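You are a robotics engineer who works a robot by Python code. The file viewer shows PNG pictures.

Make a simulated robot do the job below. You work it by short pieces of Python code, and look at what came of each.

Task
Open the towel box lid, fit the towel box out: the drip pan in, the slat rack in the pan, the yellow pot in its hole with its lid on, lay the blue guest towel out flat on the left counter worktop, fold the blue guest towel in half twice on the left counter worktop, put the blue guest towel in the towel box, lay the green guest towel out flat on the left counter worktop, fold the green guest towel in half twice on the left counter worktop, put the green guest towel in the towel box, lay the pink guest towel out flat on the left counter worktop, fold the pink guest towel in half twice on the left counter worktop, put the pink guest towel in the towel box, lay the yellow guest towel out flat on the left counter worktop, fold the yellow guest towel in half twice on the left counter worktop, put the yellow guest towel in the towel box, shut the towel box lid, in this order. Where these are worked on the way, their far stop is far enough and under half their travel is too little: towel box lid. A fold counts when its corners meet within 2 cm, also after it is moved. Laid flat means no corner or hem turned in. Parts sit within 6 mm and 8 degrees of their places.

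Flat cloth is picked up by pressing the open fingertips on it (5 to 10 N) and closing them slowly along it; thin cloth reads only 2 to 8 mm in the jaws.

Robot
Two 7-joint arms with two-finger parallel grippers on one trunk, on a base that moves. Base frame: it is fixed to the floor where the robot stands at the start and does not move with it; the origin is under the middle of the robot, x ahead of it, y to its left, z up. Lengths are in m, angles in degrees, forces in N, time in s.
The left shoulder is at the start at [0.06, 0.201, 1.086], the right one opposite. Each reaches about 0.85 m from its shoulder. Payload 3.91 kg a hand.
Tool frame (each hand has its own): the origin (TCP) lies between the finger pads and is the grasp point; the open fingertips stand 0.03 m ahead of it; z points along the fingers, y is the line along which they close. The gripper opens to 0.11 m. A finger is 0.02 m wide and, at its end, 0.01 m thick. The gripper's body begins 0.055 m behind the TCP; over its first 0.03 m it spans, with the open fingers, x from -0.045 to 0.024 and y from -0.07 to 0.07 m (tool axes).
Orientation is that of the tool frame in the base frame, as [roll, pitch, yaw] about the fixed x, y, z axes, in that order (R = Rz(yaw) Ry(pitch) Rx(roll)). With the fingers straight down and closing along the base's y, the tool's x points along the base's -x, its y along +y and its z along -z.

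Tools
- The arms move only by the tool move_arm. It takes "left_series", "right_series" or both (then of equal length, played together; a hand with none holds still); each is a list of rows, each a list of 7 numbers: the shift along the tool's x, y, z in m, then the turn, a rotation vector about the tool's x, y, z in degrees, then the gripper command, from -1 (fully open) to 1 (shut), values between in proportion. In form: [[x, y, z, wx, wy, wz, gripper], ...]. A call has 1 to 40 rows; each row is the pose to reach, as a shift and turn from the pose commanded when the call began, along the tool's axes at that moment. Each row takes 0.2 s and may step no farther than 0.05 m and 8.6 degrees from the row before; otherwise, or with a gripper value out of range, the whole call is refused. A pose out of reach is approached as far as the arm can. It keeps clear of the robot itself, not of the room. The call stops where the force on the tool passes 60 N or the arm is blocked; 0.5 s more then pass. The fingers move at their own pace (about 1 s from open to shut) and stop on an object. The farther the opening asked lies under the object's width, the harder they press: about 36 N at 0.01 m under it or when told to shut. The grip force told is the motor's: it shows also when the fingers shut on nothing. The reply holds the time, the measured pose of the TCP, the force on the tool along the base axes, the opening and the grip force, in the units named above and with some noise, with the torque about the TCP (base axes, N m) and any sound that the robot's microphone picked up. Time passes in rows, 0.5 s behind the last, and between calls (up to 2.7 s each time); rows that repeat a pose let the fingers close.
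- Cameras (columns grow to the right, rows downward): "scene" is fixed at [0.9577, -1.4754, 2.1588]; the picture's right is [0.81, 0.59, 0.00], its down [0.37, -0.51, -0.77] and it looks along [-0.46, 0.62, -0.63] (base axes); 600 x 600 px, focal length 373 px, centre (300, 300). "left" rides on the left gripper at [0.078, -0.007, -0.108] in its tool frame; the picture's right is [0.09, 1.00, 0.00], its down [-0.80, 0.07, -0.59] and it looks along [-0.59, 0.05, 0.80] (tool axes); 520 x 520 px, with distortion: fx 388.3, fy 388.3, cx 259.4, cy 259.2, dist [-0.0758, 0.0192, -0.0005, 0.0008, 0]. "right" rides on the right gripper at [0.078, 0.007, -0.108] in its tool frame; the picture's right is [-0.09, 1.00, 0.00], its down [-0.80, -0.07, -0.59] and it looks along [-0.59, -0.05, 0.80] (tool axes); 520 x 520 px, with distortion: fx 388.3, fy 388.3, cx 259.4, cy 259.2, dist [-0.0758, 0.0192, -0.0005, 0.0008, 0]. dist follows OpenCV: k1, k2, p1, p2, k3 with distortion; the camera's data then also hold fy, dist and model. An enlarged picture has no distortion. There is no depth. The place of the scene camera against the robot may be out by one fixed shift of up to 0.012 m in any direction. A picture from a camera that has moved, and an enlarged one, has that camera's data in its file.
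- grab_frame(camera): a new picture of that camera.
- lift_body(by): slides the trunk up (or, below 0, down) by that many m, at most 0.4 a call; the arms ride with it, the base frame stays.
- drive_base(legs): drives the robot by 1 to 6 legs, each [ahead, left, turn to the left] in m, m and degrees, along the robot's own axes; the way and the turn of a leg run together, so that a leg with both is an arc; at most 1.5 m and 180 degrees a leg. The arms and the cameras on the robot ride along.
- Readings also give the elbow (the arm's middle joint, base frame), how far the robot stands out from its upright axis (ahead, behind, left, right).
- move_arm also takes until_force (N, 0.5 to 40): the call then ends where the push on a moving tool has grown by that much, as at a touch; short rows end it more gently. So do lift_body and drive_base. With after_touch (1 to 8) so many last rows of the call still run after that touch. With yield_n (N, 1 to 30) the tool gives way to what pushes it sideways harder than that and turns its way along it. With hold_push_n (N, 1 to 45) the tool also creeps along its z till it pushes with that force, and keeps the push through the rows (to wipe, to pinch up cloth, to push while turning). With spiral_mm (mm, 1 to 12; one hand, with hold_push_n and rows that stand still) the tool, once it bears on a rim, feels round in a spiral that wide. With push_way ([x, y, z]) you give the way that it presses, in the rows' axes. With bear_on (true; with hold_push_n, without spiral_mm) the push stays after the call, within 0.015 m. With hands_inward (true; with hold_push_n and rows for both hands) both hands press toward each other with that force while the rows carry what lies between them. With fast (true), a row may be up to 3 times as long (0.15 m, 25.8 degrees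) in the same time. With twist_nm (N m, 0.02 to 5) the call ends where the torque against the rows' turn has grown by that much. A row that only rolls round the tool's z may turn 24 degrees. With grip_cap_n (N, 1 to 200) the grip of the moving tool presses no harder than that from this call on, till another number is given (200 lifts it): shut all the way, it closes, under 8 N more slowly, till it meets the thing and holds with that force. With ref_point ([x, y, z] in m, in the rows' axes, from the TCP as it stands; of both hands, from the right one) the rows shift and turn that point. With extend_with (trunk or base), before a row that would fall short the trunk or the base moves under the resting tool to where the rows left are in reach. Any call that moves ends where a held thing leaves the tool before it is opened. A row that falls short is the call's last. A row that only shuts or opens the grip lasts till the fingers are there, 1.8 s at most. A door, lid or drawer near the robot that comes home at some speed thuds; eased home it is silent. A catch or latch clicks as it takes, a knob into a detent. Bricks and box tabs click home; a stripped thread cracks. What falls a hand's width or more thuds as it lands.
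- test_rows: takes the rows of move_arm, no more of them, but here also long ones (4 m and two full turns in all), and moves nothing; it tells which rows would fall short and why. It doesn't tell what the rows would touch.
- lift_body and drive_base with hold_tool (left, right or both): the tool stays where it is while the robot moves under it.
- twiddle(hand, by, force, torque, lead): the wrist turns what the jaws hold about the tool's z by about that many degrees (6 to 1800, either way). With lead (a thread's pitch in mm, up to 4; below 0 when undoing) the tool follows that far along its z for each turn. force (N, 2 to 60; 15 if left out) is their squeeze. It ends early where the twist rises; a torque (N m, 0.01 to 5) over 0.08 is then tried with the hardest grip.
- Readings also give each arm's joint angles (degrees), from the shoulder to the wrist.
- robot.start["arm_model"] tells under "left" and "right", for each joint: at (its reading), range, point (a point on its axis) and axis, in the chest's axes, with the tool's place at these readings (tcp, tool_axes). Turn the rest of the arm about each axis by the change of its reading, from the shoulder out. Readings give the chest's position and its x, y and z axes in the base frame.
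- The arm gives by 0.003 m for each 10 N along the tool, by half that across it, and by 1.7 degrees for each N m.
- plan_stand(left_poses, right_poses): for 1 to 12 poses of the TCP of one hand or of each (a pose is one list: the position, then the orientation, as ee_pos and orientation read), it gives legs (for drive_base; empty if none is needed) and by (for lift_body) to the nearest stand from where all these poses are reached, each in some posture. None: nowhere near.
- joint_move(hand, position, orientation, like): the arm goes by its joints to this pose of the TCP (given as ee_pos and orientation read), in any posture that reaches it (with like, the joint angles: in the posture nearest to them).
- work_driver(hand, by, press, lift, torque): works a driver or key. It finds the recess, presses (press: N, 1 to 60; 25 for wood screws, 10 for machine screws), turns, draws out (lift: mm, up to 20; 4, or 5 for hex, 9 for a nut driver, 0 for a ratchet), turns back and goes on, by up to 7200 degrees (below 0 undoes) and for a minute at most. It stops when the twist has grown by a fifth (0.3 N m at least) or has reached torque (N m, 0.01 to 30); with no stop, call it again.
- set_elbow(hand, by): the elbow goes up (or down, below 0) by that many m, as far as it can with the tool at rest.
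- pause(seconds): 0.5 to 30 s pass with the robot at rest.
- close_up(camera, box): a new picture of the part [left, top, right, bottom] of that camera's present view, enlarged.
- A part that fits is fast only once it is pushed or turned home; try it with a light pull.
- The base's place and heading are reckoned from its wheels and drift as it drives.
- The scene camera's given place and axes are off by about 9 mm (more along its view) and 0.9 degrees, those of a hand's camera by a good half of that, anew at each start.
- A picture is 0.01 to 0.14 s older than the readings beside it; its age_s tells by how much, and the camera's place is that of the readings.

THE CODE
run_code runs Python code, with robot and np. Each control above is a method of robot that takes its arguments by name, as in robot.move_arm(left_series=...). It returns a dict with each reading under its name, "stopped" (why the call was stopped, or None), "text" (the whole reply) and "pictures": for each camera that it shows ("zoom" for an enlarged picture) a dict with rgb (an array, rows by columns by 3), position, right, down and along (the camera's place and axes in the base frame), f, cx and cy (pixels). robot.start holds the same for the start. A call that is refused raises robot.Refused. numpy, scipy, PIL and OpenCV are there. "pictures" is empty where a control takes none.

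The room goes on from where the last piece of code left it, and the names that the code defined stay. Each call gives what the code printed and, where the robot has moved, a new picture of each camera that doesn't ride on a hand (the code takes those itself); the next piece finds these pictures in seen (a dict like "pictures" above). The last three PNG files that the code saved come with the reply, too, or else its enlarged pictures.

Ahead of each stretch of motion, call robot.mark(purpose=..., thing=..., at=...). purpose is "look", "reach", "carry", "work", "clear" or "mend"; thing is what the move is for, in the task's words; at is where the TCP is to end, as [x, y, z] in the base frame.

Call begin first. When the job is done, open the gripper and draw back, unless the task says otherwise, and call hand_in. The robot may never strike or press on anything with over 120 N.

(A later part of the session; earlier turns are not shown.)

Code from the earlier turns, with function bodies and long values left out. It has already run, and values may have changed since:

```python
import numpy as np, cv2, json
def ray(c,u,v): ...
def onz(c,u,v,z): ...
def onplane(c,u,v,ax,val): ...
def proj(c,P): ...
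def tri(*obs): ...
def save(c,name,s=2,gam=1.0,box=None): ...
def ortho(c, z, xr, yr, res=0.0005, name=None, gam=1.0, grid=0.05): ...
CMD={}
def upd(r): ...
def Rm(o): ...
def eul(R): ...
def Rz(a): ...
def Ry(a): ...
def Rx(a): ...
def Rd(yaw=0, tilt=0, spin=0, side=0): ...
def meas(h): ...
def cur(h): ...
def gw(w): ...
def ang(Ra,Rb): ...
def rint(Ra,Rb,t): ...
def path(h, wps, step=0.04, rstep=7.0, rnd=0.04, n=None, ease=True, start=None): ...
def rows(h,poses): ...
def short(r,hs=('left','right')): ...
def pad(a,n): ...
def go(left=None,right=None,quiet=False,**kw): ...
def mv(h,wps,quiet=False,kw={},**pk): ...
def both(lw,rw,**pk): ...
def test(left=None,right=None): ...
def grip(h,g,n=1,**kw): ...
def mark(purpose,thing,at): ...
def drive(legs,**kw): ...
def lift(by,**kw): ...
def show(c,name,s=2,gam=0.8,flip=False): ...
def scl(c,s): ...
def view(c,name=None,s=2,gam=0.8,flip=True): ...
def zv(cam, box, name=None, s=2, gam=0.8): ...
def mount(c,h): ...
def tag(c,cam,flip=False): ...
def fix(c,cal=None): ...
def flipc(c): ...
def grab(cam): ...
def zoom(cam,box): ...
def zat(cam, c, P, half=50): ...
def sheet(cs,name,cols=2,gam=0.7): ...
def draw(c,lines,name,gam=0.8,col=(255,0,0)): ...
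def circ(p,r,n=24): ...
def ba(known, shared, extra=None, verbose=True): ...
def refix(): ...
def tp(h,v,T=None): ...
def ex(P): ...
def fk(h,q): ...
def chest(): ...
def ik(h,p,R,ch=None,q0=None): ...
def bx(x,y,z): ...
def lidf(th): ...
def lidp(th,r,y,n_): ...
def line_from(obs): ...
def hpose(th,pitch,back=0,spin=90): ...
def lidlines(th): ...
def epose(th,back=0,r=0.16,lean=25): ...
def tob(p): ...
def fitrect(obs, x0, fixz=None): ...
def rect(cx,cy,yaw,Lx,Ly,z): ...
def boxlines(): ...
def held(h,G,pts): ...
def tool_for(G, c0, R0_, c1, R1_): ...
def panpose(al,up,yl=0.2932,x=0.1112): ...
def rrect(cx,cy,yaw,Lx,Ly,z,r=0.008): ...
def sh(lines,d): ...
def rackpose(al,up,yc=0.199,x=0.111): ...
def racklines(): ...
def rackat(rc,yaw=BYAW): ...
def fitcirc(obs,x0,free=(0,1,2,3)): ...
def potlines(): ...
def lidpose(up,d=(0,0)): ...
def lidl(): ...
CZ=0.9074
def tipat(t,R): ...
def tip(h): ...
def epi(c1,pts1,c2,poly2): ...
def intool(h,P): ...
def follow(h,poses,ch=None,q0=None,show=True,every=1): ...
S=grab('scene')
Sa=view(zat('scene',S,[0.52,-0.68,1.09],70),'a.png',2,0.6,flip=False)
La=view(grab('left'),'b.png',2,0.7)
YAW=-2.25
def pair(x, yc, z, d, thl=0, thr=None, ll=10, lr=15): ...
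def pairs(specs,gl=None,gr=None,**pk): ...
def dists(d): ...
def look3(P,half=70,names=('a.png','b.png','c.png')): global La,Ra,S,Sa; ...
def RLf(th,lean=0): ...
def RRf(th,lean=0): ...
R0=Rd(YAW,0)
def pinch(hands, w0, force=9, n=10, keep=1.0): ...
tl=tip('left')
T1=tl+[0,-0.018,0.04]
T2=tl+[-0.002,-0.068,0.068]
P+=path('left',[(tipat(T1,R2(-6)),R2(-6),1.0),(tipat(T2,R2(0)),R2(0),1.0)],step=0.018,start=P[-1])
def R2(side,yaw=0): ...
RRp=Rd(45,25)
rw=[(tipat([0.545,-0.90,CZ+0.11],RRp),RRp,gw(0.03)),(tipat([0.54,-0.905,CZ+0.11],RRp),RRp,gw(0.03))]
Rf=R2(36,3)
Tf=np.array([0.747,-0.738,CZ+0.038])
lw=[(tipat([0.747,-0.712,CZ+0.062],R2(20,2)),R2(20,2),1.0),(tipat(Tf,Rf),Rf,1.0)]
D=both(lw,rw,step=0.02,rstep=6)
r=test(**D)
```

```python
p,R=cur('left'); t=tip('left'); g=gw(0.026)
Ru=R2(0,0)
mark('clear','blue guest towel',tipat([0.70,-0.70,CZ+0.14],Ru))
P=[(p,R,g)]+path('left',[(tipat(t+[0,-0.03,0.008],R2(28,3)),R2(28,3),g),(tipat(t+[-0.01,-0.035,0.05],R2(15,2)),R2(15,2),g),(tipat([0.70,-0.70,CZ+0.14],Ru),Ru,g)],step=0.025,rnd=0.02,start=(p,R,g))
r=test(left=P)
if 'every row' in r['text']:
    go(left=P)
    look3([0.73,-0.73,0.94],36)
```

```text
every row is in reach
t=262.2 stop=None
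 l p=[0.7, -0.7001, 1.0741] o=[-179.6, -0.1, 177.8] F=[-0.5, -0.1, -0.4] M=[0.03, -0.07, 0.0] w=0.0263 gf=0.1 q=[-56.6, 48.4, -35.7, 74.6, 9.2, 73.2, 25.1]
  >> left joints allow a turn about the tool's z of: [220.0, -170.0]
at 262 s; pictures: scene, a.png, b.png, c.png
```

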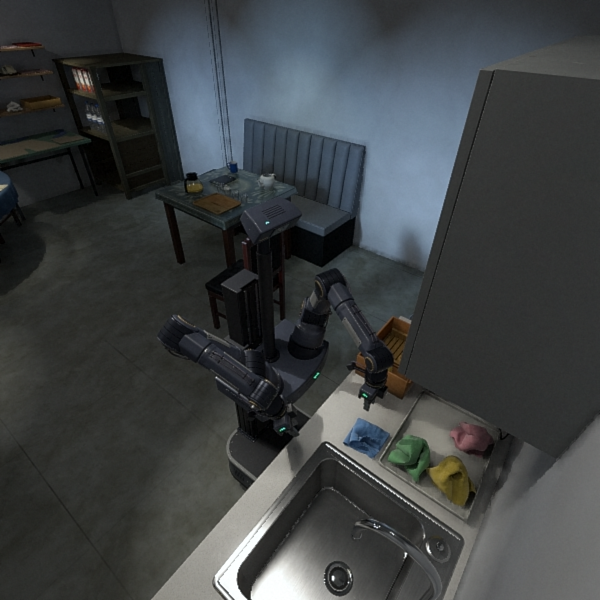

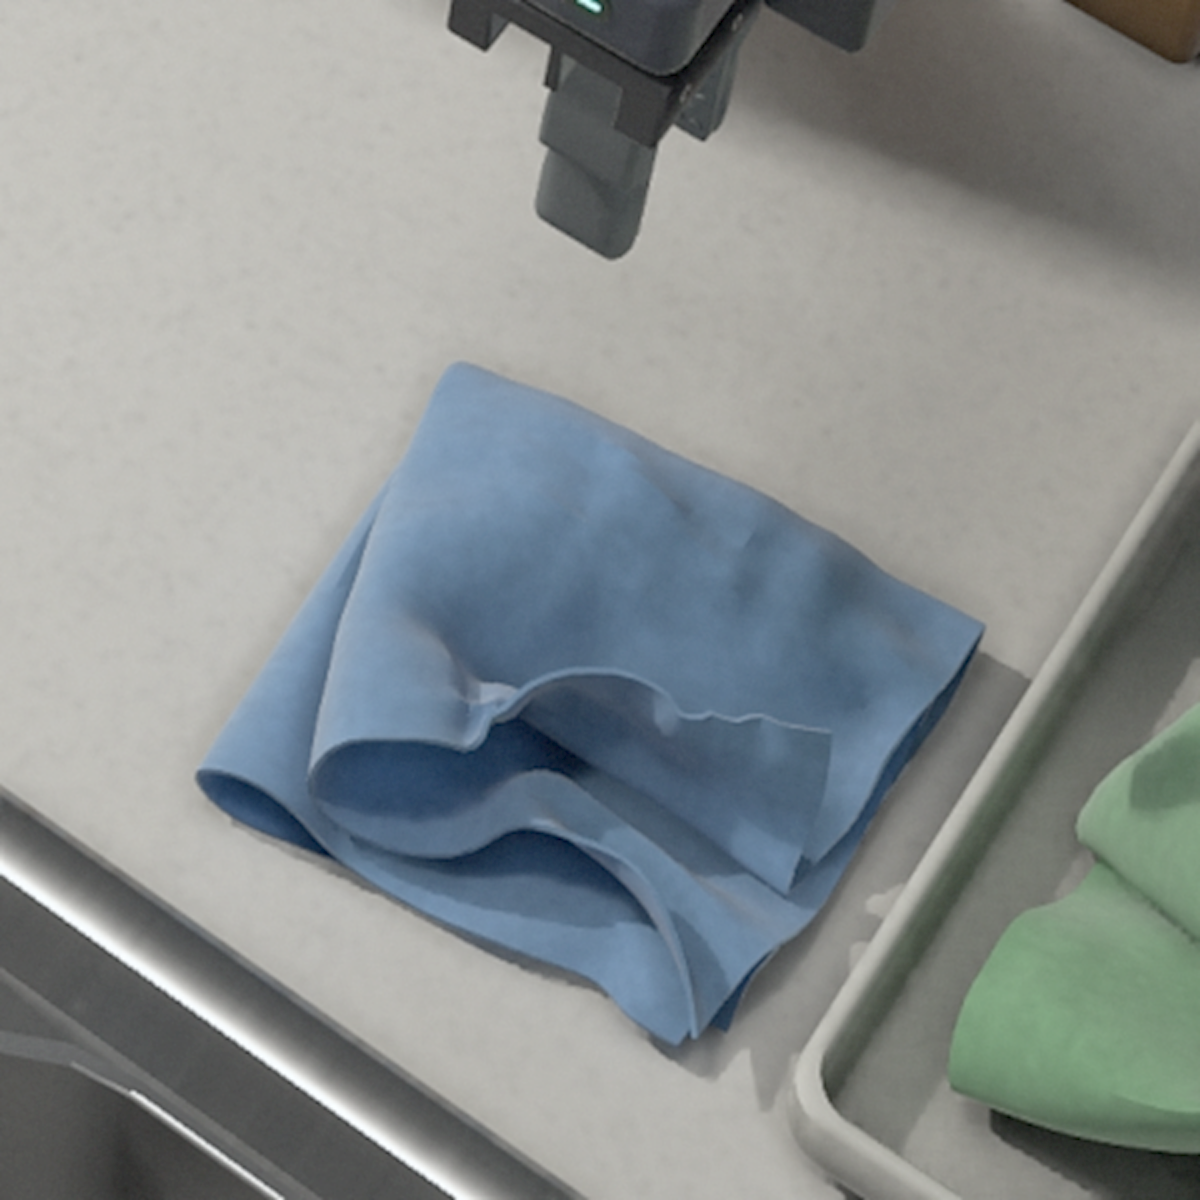

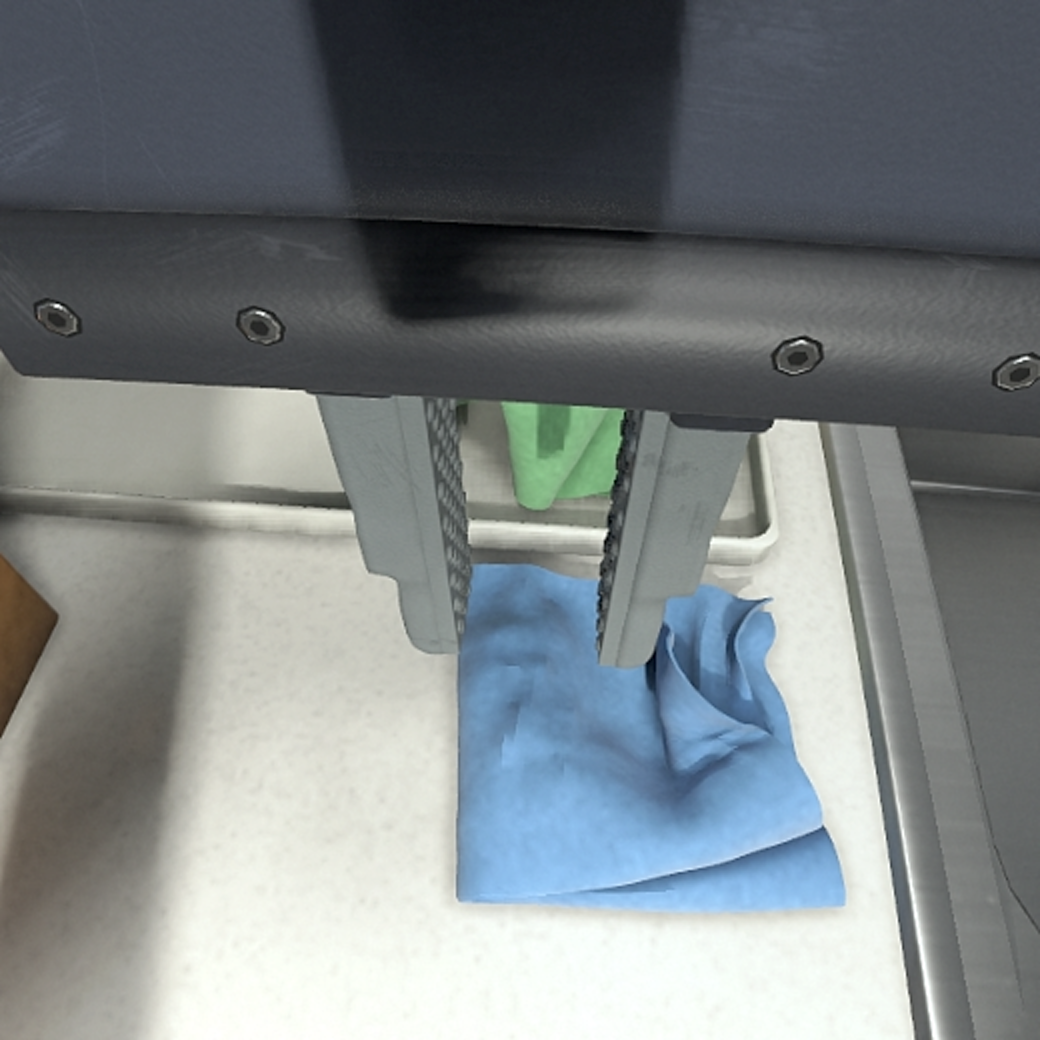

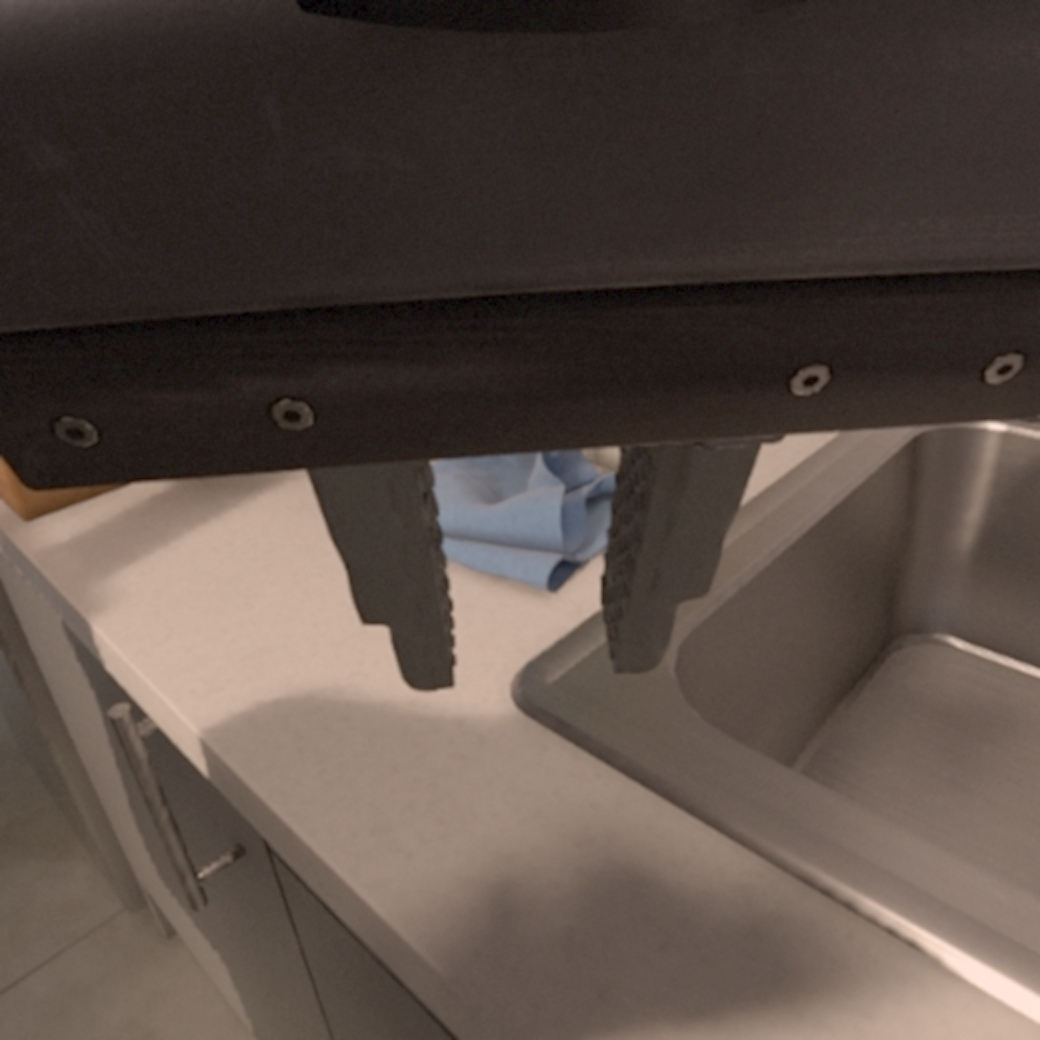

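```python
Lz2=zv('left',[620,560,880,820],'a.png',2,0.9)
Sc=view(zat('scene',S,[0.745,-0.77,0.935],20),'b.png',2,0.55,flip=False)
```

```text
at 262 s; pictures: a.png, b.png
```

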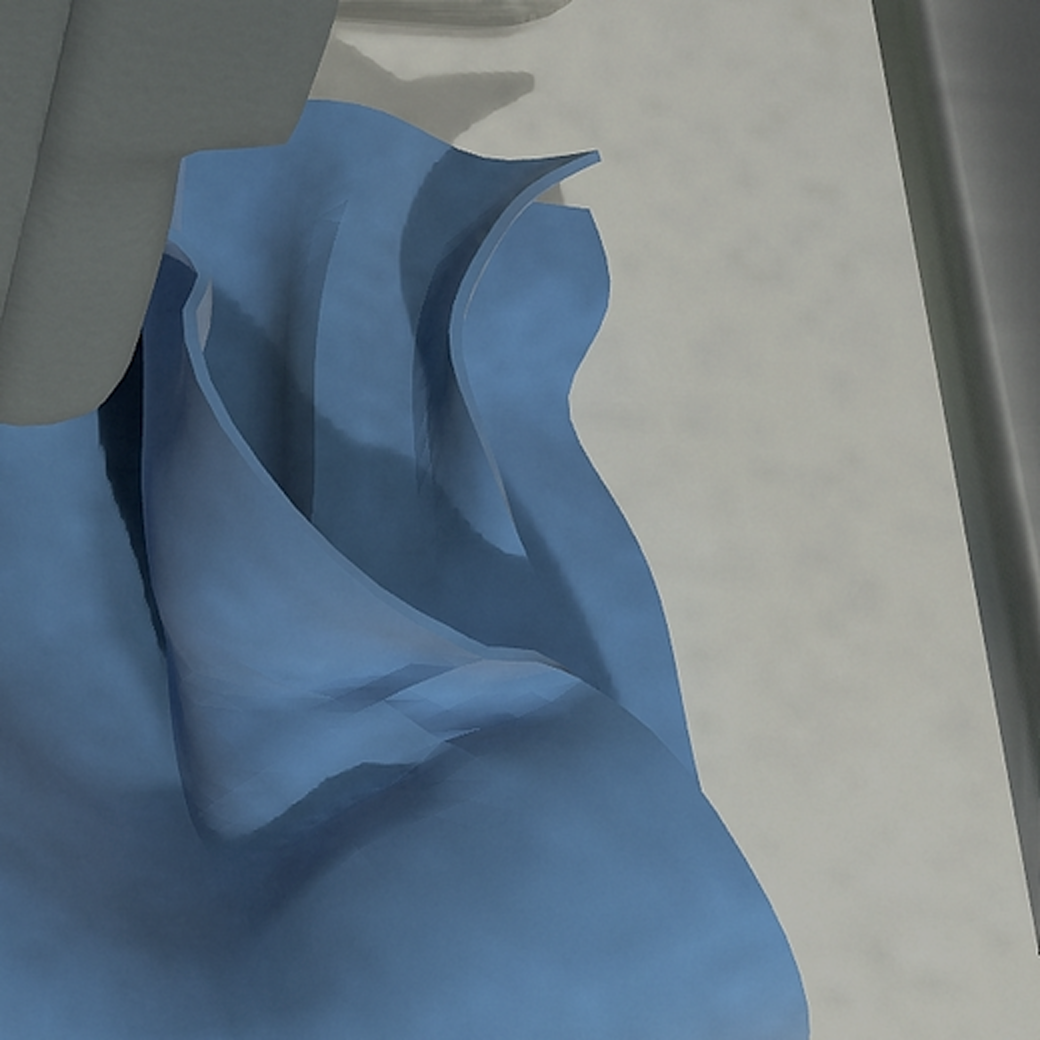

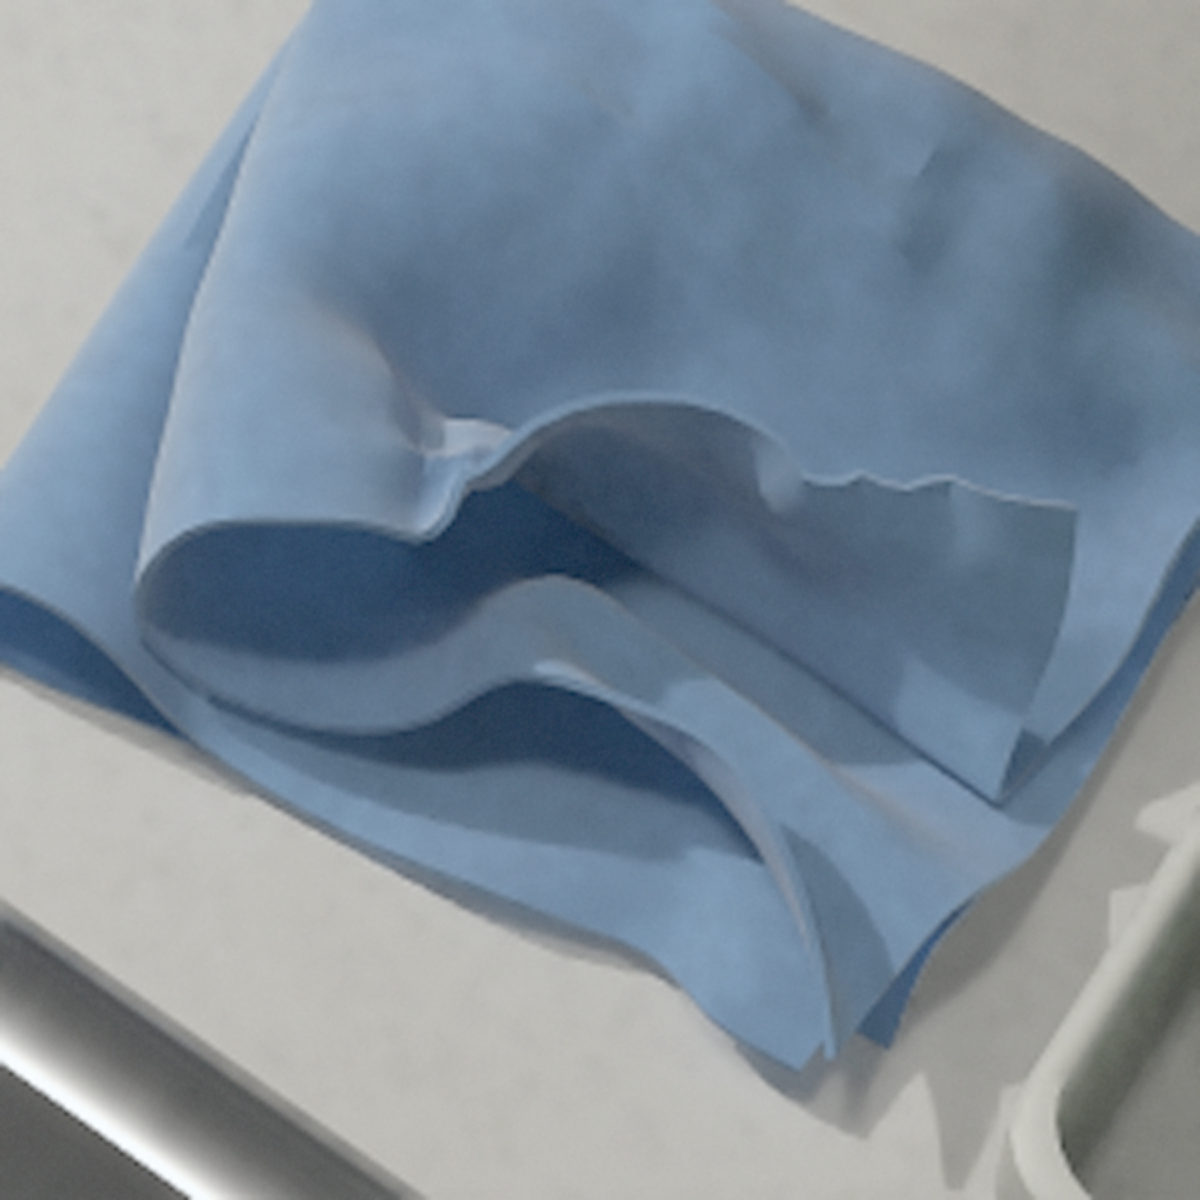

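```python
print('TL',tri((Lz2,599,156),(Sc,832,1056))); print('TR',tri((Lz2,588,210),(Sc,797,1070))); print('BR',onz(Sc,888,1047,CZ+0.004))
epi(Lz2,[(170,243),(195,268),(190,330),(240,450),(320,535),(400,605),(480,652),(560,667),(660,740),(760,880),(808,1020)],Sc,[(1077,510),(950,480),(800,480),(760,430),(700,400),(620,395),(540,420),(470,480),(430,535),(360,522),(220,520),(160,555),(138,610)]);
print('loop top',tri((La,822,827),(Sa,310,780)),'loop bottom',tri((La,845,905),(Sa,197,775)))
print('fold2 corners',tri((La,457,899),(Sa,458,364)),onz(Sa,985,625,CZ+0.015))
print('crease',onz(Sc,998,803,CZ+0.018),onz(Sc,640,565,CZ+0.02))
```

```text
TL (array([ 0.7867, -0.7956,  0.9159]), [0.0028, 0.0028])
TR (array([ 0.7835, -0.7958,  0.9097]), [0.0025, 0.0025])
BR [ 0.7927 -0.7862  0.9114]
(170, 243) [805. 480.] [ 0.7569 -0.7468  0.9422] [0.0, 0.0]
(195, 268) [767. 439.] [ 0.7516 -0.7479  0.9474] [0.0, 0.0]
(190, 330) [725. 412.] [ 0.7459 -0.7473  0.9464] [0.0, 0.0]
(240, 450) [628. 396.] [ 0.7354 -0.7512  0.9448] [0.0, 0.0]
(320, 535) [551. 417.] [ 0.7289 -0.7578  0.9428] [0.0001, 0.0001]
(400, 605) [484. 468.] [ 0.7249 -0.7654  0.9379] [0.0, 0.0]
(480, 652) [433. 531.] [ 0.723  -0.7732  0.9329] [0.0, 0.0]
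(560, 667) [394. 528.] [ 0.7201 -0.7785  0.9378] [0.0, 0.0]
(660, 740) [317. 521.] [ 0.713  -0.7849  0.941 ] [0.0001, 0.0001]
(760, 880) [206. 528.] [ 0.7025 -0.7921  0.9387] [0.0, 0.0]
(808, 1020) [139. 608.] [ 0.697  -0.7986  0.9247] [0.0016, 0.0016]
loop top (array([ 0.6947, -0.7976,  0.9245]), [0.0029, 0.0029]) loop bottom (array([ 0.6725, -0.8052,  0.9145]), [0.0028, 0.0028])
fold2 corners (array([ 0.6687, -0.6797,  0.9086]), [0.0009, 0.0009]) [ 0.7966 -0.6763  0.9224]
crease [ 0.7912 -0.7599  0.9254] [ 0.7438 -0.7593  0.9274]
at 262 s; pictures: none, as the robot has not moved
```

```python
R0=Rd(YAW,0)
A=np.array([0.773,-0.722,CZ+0.040]); B=np.array([0.773,-0.742,CZ+0.024]); C=np.array([0.773,-0.762,CZ+0.016]); Dd=np.array([0.773,-0.765,CZ+0.009])
mark('work','blue guest towel',tipat(Dd,R0))
P=path('left',[(tipat(A,R0),R0,1.0)],step=0.035)[:-1]
P=[(p,R,1.0) for p,R,_ in P]
P+=path('left',[(tipat(A,R0),R0,1.0),(tipat(B,R0),R0,1.0),(tipat(C,R0),R0,1.0),(tipat(Dd,R0),R0,1.0)],step=0.012,rnd=0.008,start=P[-1])
go(left=P)
p=P[-1][0]
go(left=[(p,R0,1.0)]*6,hold_push_n=5)
look3([0.74,-0.75,0.93],25)
```

```text
t=264.7 stop=None
 l p=[0.7725, -0.7657, 0.9447] o=[-179.7, -0.1, 177.8] F=[-0.1, 0.9, 3.6] M=[0.03, 0.0, 0.0] w=0.0000 gf=24.6 q=[-45.7, 72.1, -30.0, 53.6, 12.9, 68.9, 26.6]
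  >> left joints allow a turn about the tool's z of: [220.0, -160.0]
t=266.0 stop=None
 l p=[0.7727, -0.7658, 0.9445] o=[-179.6, -0.1, 177.8] F=[-0.6, 0.2, 5.0] M=[0.01, -0.02, 0.0] w=0.0000 gf=25.5 q=[-45.7, 72.1, -30.0, 53.7, 12.9, 68.8, 26.6]
  >> left joints allow a turn about the tool's z of: [220.0, -160.0]
at 266 s; pictures: scene, a.png, b.png, c.png
```

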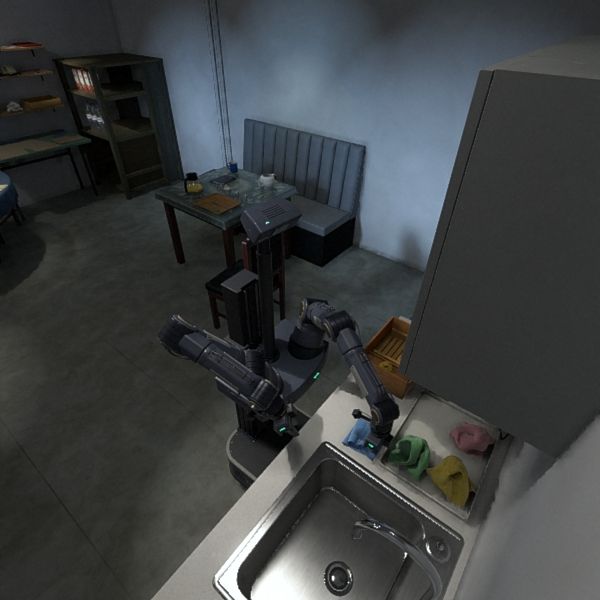

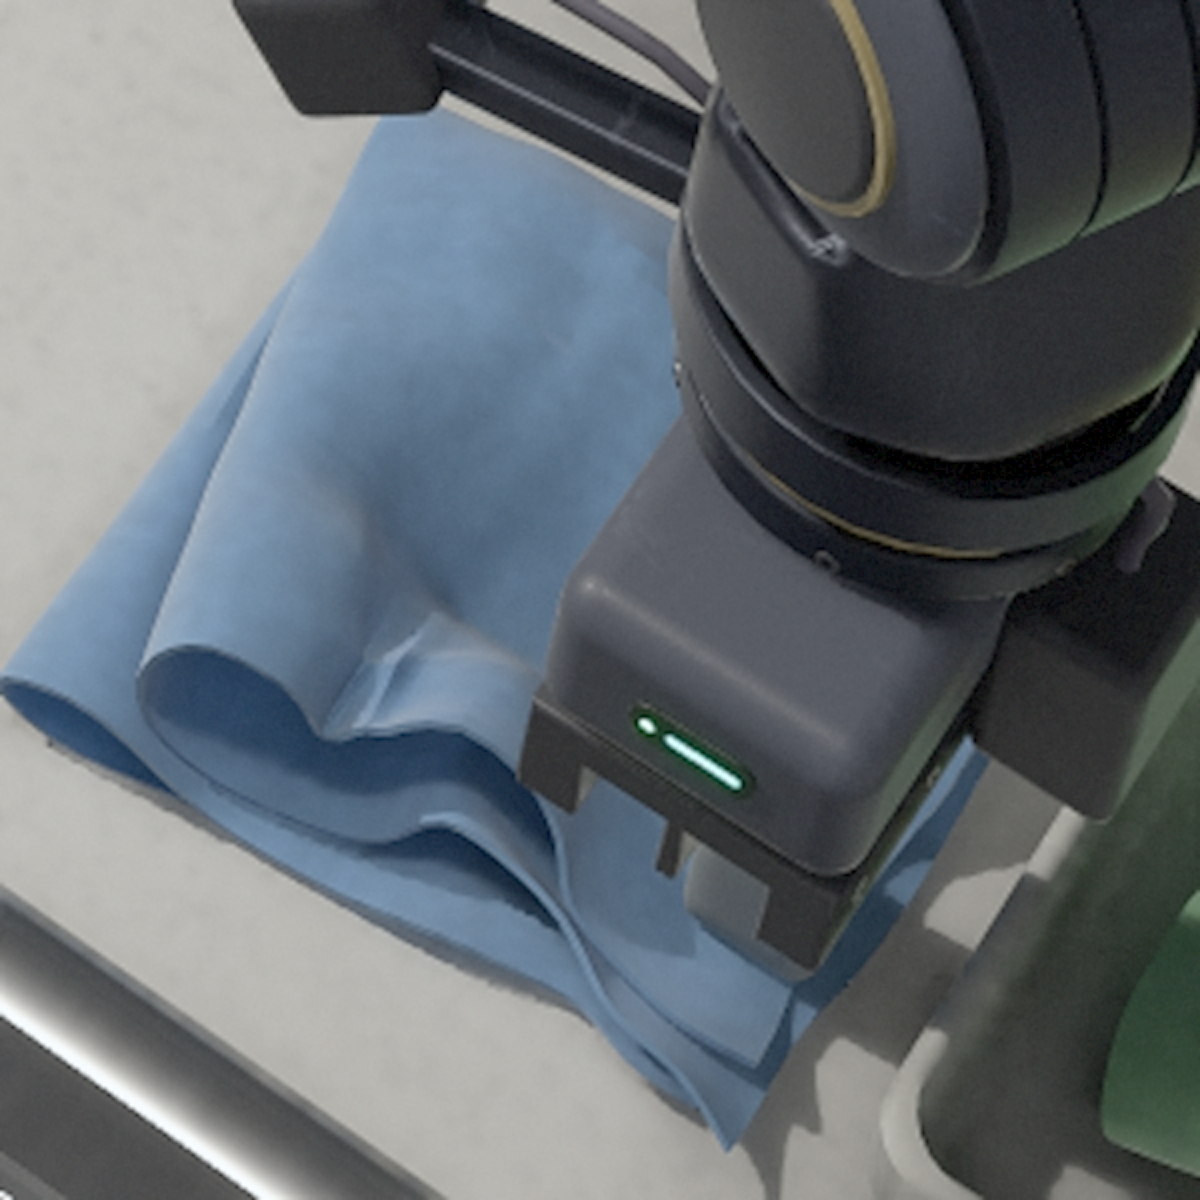

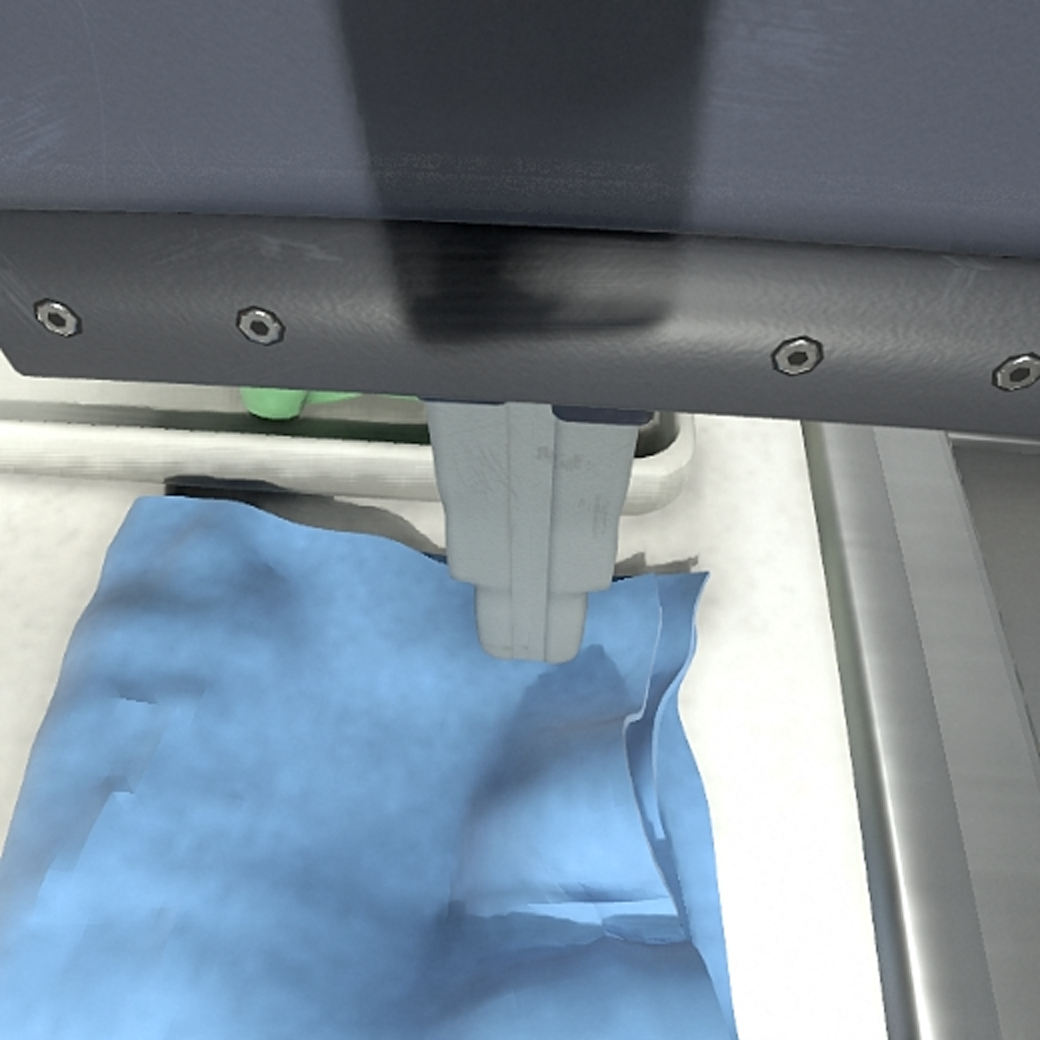

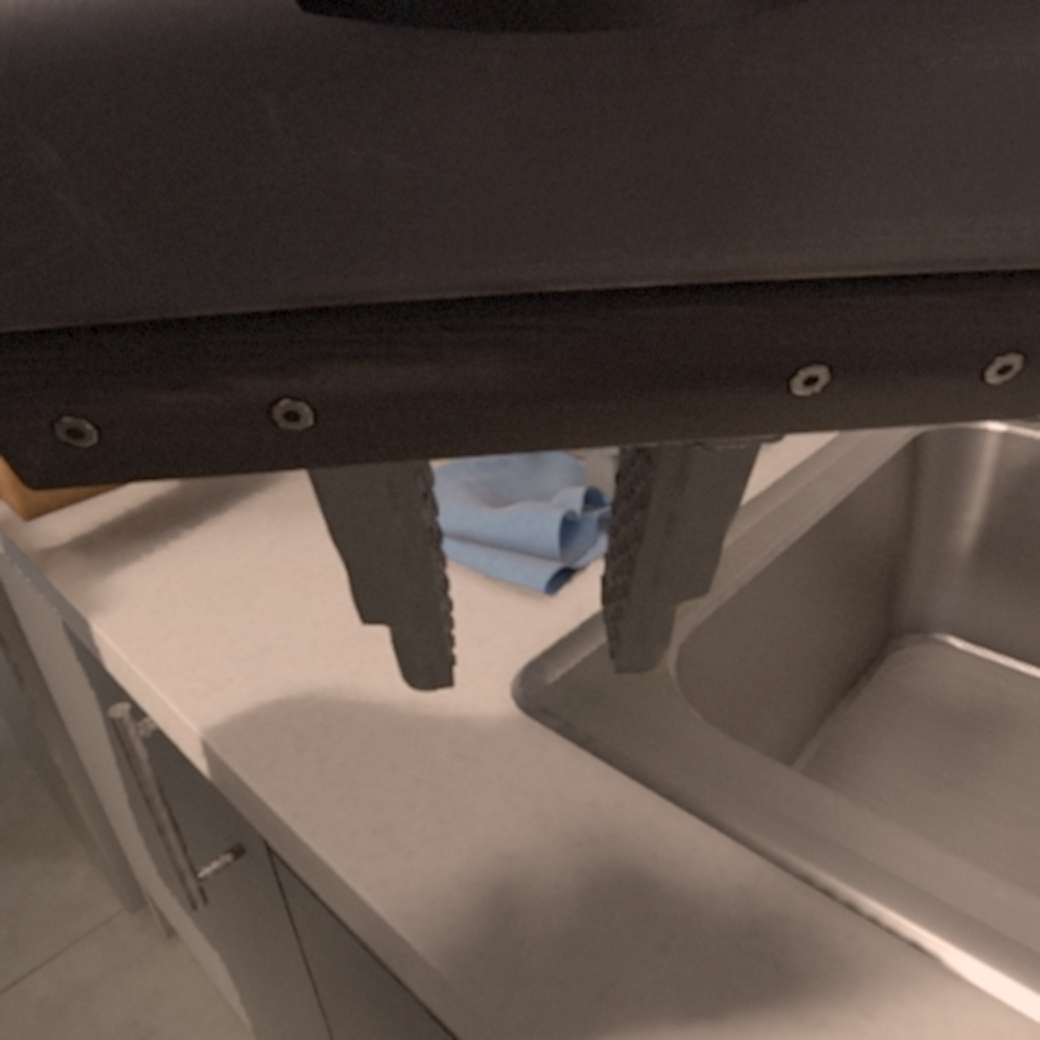

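```python
CMD.clear(); t=tip('left')
T=np.array([0.725,-0.665,CZ+0.11]); g=gw(0.05)
mark('clear','blue guest towel',tipat(T,R0))
go(left=path('left',[(tipat(t+[0,0,0.04],R0),R0,1.0),(tipat(T,R0),R0,g)],step=0.035,rnd=0.025))
look3([0.735,-0.745,0.93],26)
```

```text
t=267.8 stop=None
 l p=[0.7252, -0.6656, 1.0461] o=[179.9, 0.1, 177.7] F=[-0.2, -0.1, 0.1] M=[0.03, -0.02, 0.0] w=0.0497 gf=0.1 q=[-50.5, 48.8, -33.8, 76.3, 7.0, 69.2, 21.5]
  >> left joints allow a turn about the tool's z of: [220.0, -180.0]
at 268 s; pictures: scene, a.png, b.png, c.png
```

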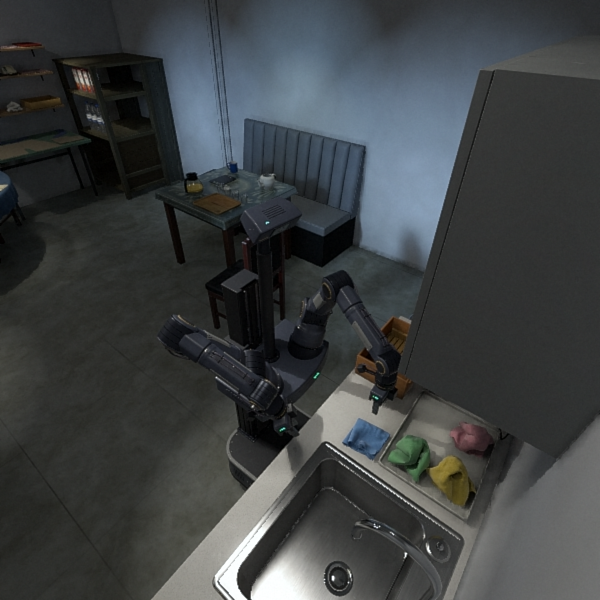

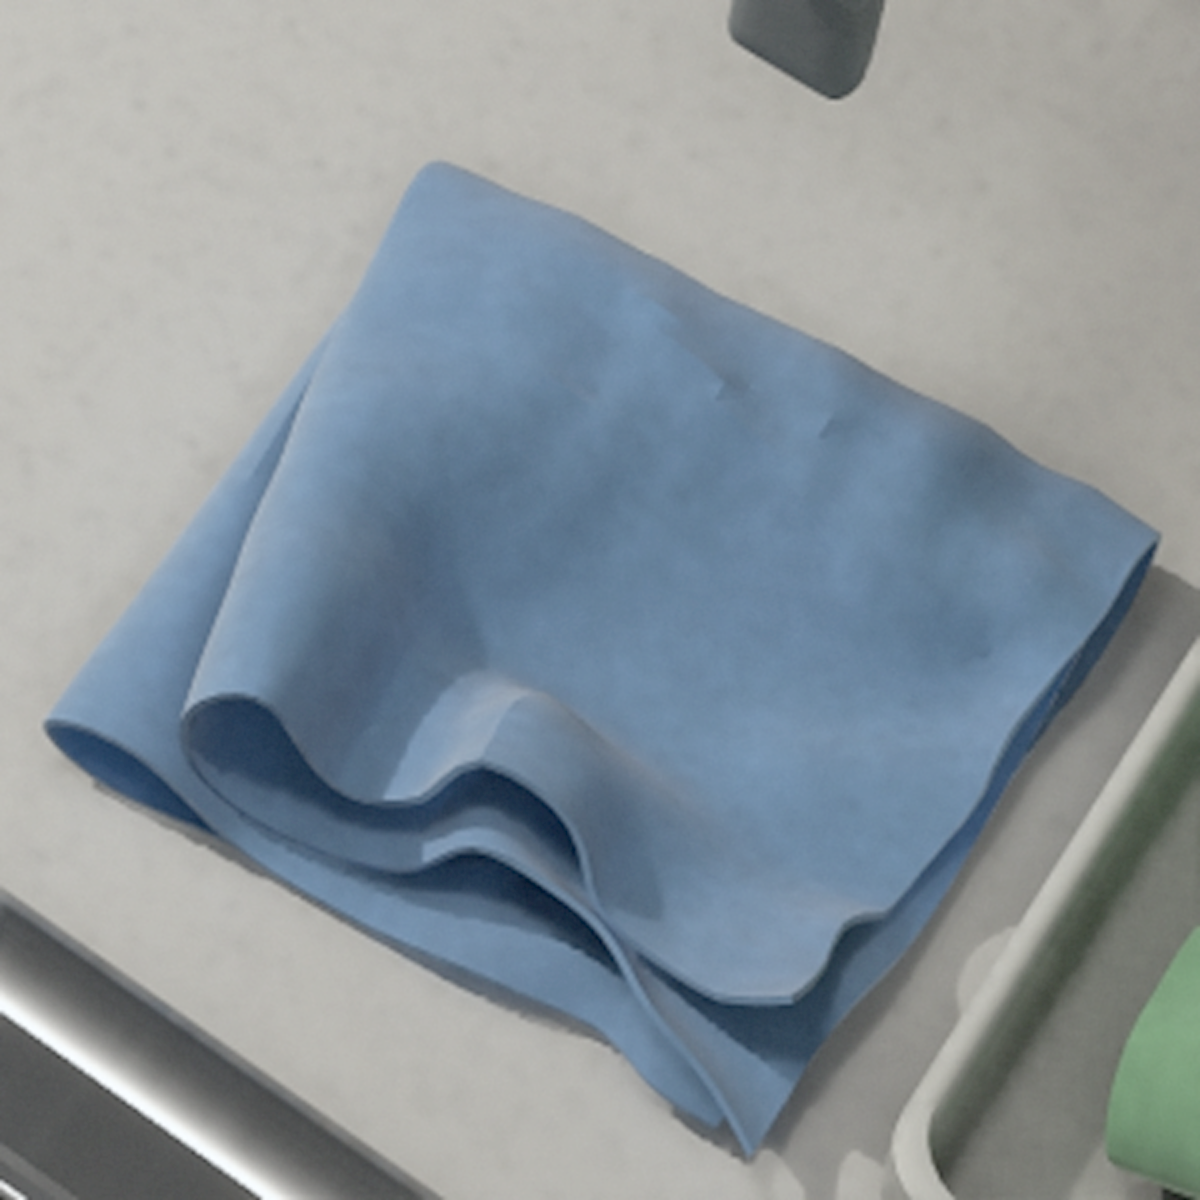

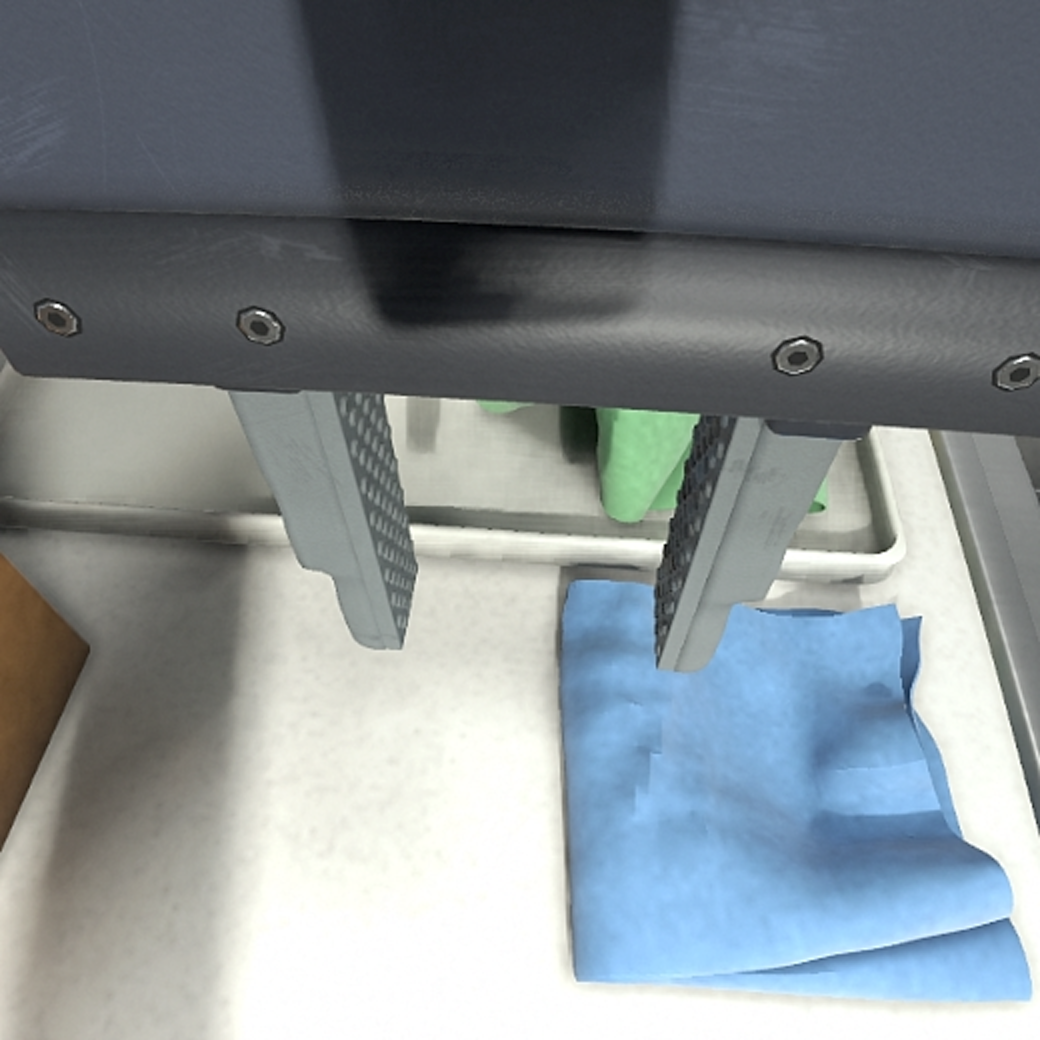

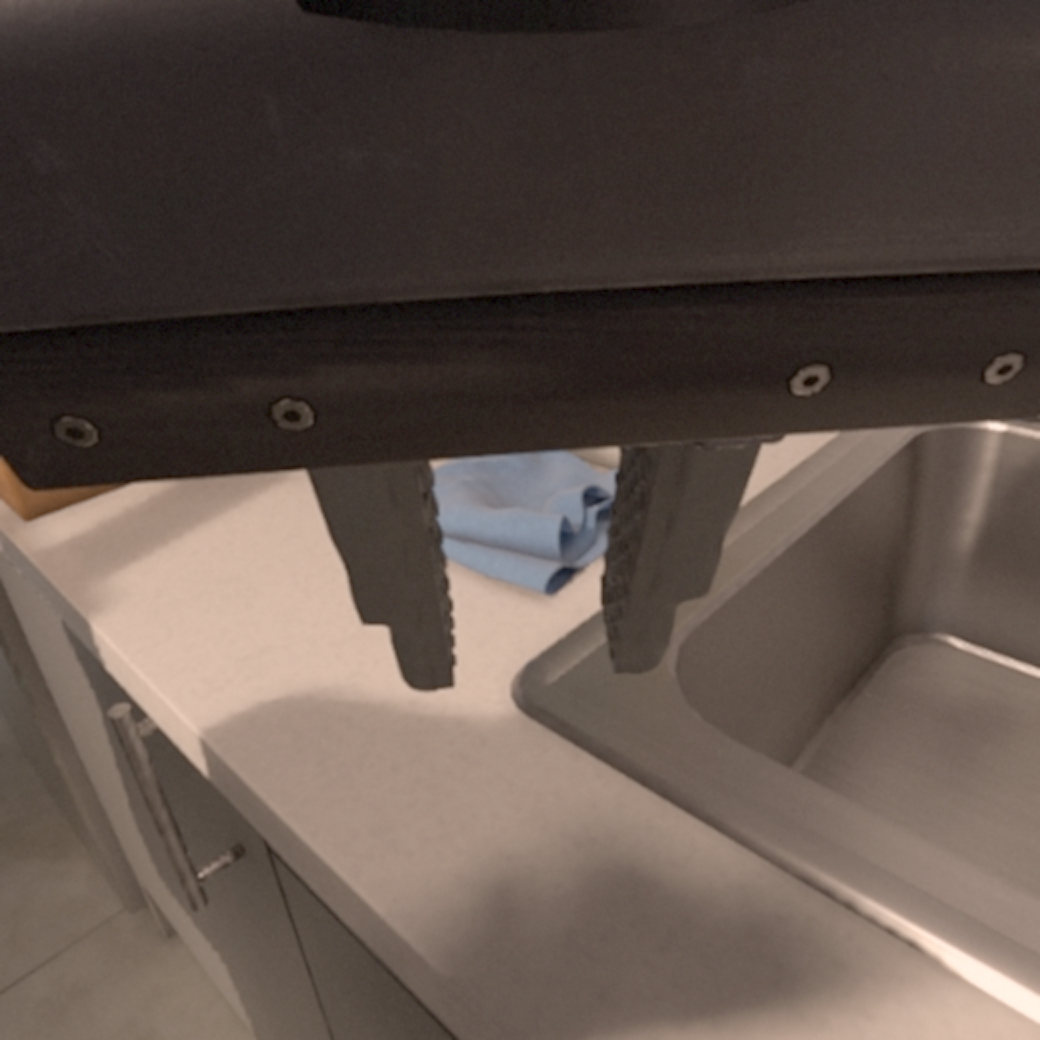

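```python
print('BL',tri((La,895,604),(Sa,795,999)),'TL',tri((La,921,617),(Sa,750,1158)))
print('loop top',tri((La,1010,915),(Sa,183,735)),'loop bottom',tri((La,1031,997),(Sa,47,727)))
RR=Rd(90+YAW,0); w0=0.046; w1=0.072
T=np.array([0.749,-0.776,CZ+0.009]); RLw=R0
mark('work','blue guest towel',tipat(T,RR))
D=both([(tipat([0.725,-0.615,CZ+0.11],R0),R0,gw(0.05))],[(tipat(T+[-0.02,-0.02,0.07],RR),RR,gw(w0)),(tipat(T+[0,0,0.03],RR),RR,gw(w0)),(tipat(T,RR),RR,gw(w0))],step=0.03,rnd=0.03)
D['left']=pad(path('left',[(tipat([0.725,-0.615,CZ+0.11],R0),R0,gw(0.05))],step=0.02),len(D['right']))
r=test(**D)
go(**D)
p=D['right'][-1][0]
go(right=[(p+[-0.0003,0,0],RR,gw(w0)),(p+[-(w1-w0)/4,0,0],RR,gw((w0+w1)/2)),(p+[-(w1-w0)/2,0,0],RR,gw(w1))],hold_push_n=3)
look3([0.735,-0.745,0.93],30)
```

```text
BL (array([ 0.7862, -0.7872,  0.9298]), [0.0032, 0.0032]) TL (array([ 0.7903, -0.8043,  0.914 ]), [0.0029, 0.0029])
loop top (array([ 0.6897, -0.8008,  0.9245]), [0.0032, 0.0032]) loop bottom (array([ 0.6701, -0.8065,  0.9146]), [0.0029, 0.0029])
every row is in reach
t=270.5 stop=None
 l p=[0.7249, -0.6144, 1.0461] o=[179.9, 0.1, 177.8] F=[-0.1, -0.2, -0.3] M=[0.02, -0.02, 0.0] w=0.0497 gf=0.0 q=[-49.0, 44.1, -36.5, 82.3, 5.9, 66.8, 16.5]
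 r p=[0.7489, -0.7756, 0.9456] o=[179.9, -0.4, -92.2] F=[0.6, 0.0, 0.6] M=[-0.02, 0.06, 0.01] w=0.0461 gf=0.1 q=[-37.1, 51.2, -40.1, 87.2, 12.4, 53.1, -89.1]
  >> left joints allow a turn about the tool's z of: [220.0, -180.0] | right joints allow a turn about the tool's z of: [290.0, -120.0]
t=271.6 stop=None
 r p=[0.7364, -0.7753, 0.9442] o=[179.9, -0.3, -92.3] F=[1.0, -0.1, 1.9] M=[-0.01, 0.08, 0.01] w=0.0720 gf=0.0 q=[-38.2, 49.9, -40.2, 90.4, 12.1, 51.4, -88.9]
  >> right joints allow a turn about the tool's z of: [300.0, -130.0]
at 272 s; pictures: scene, a.png, b.png, c.png
```

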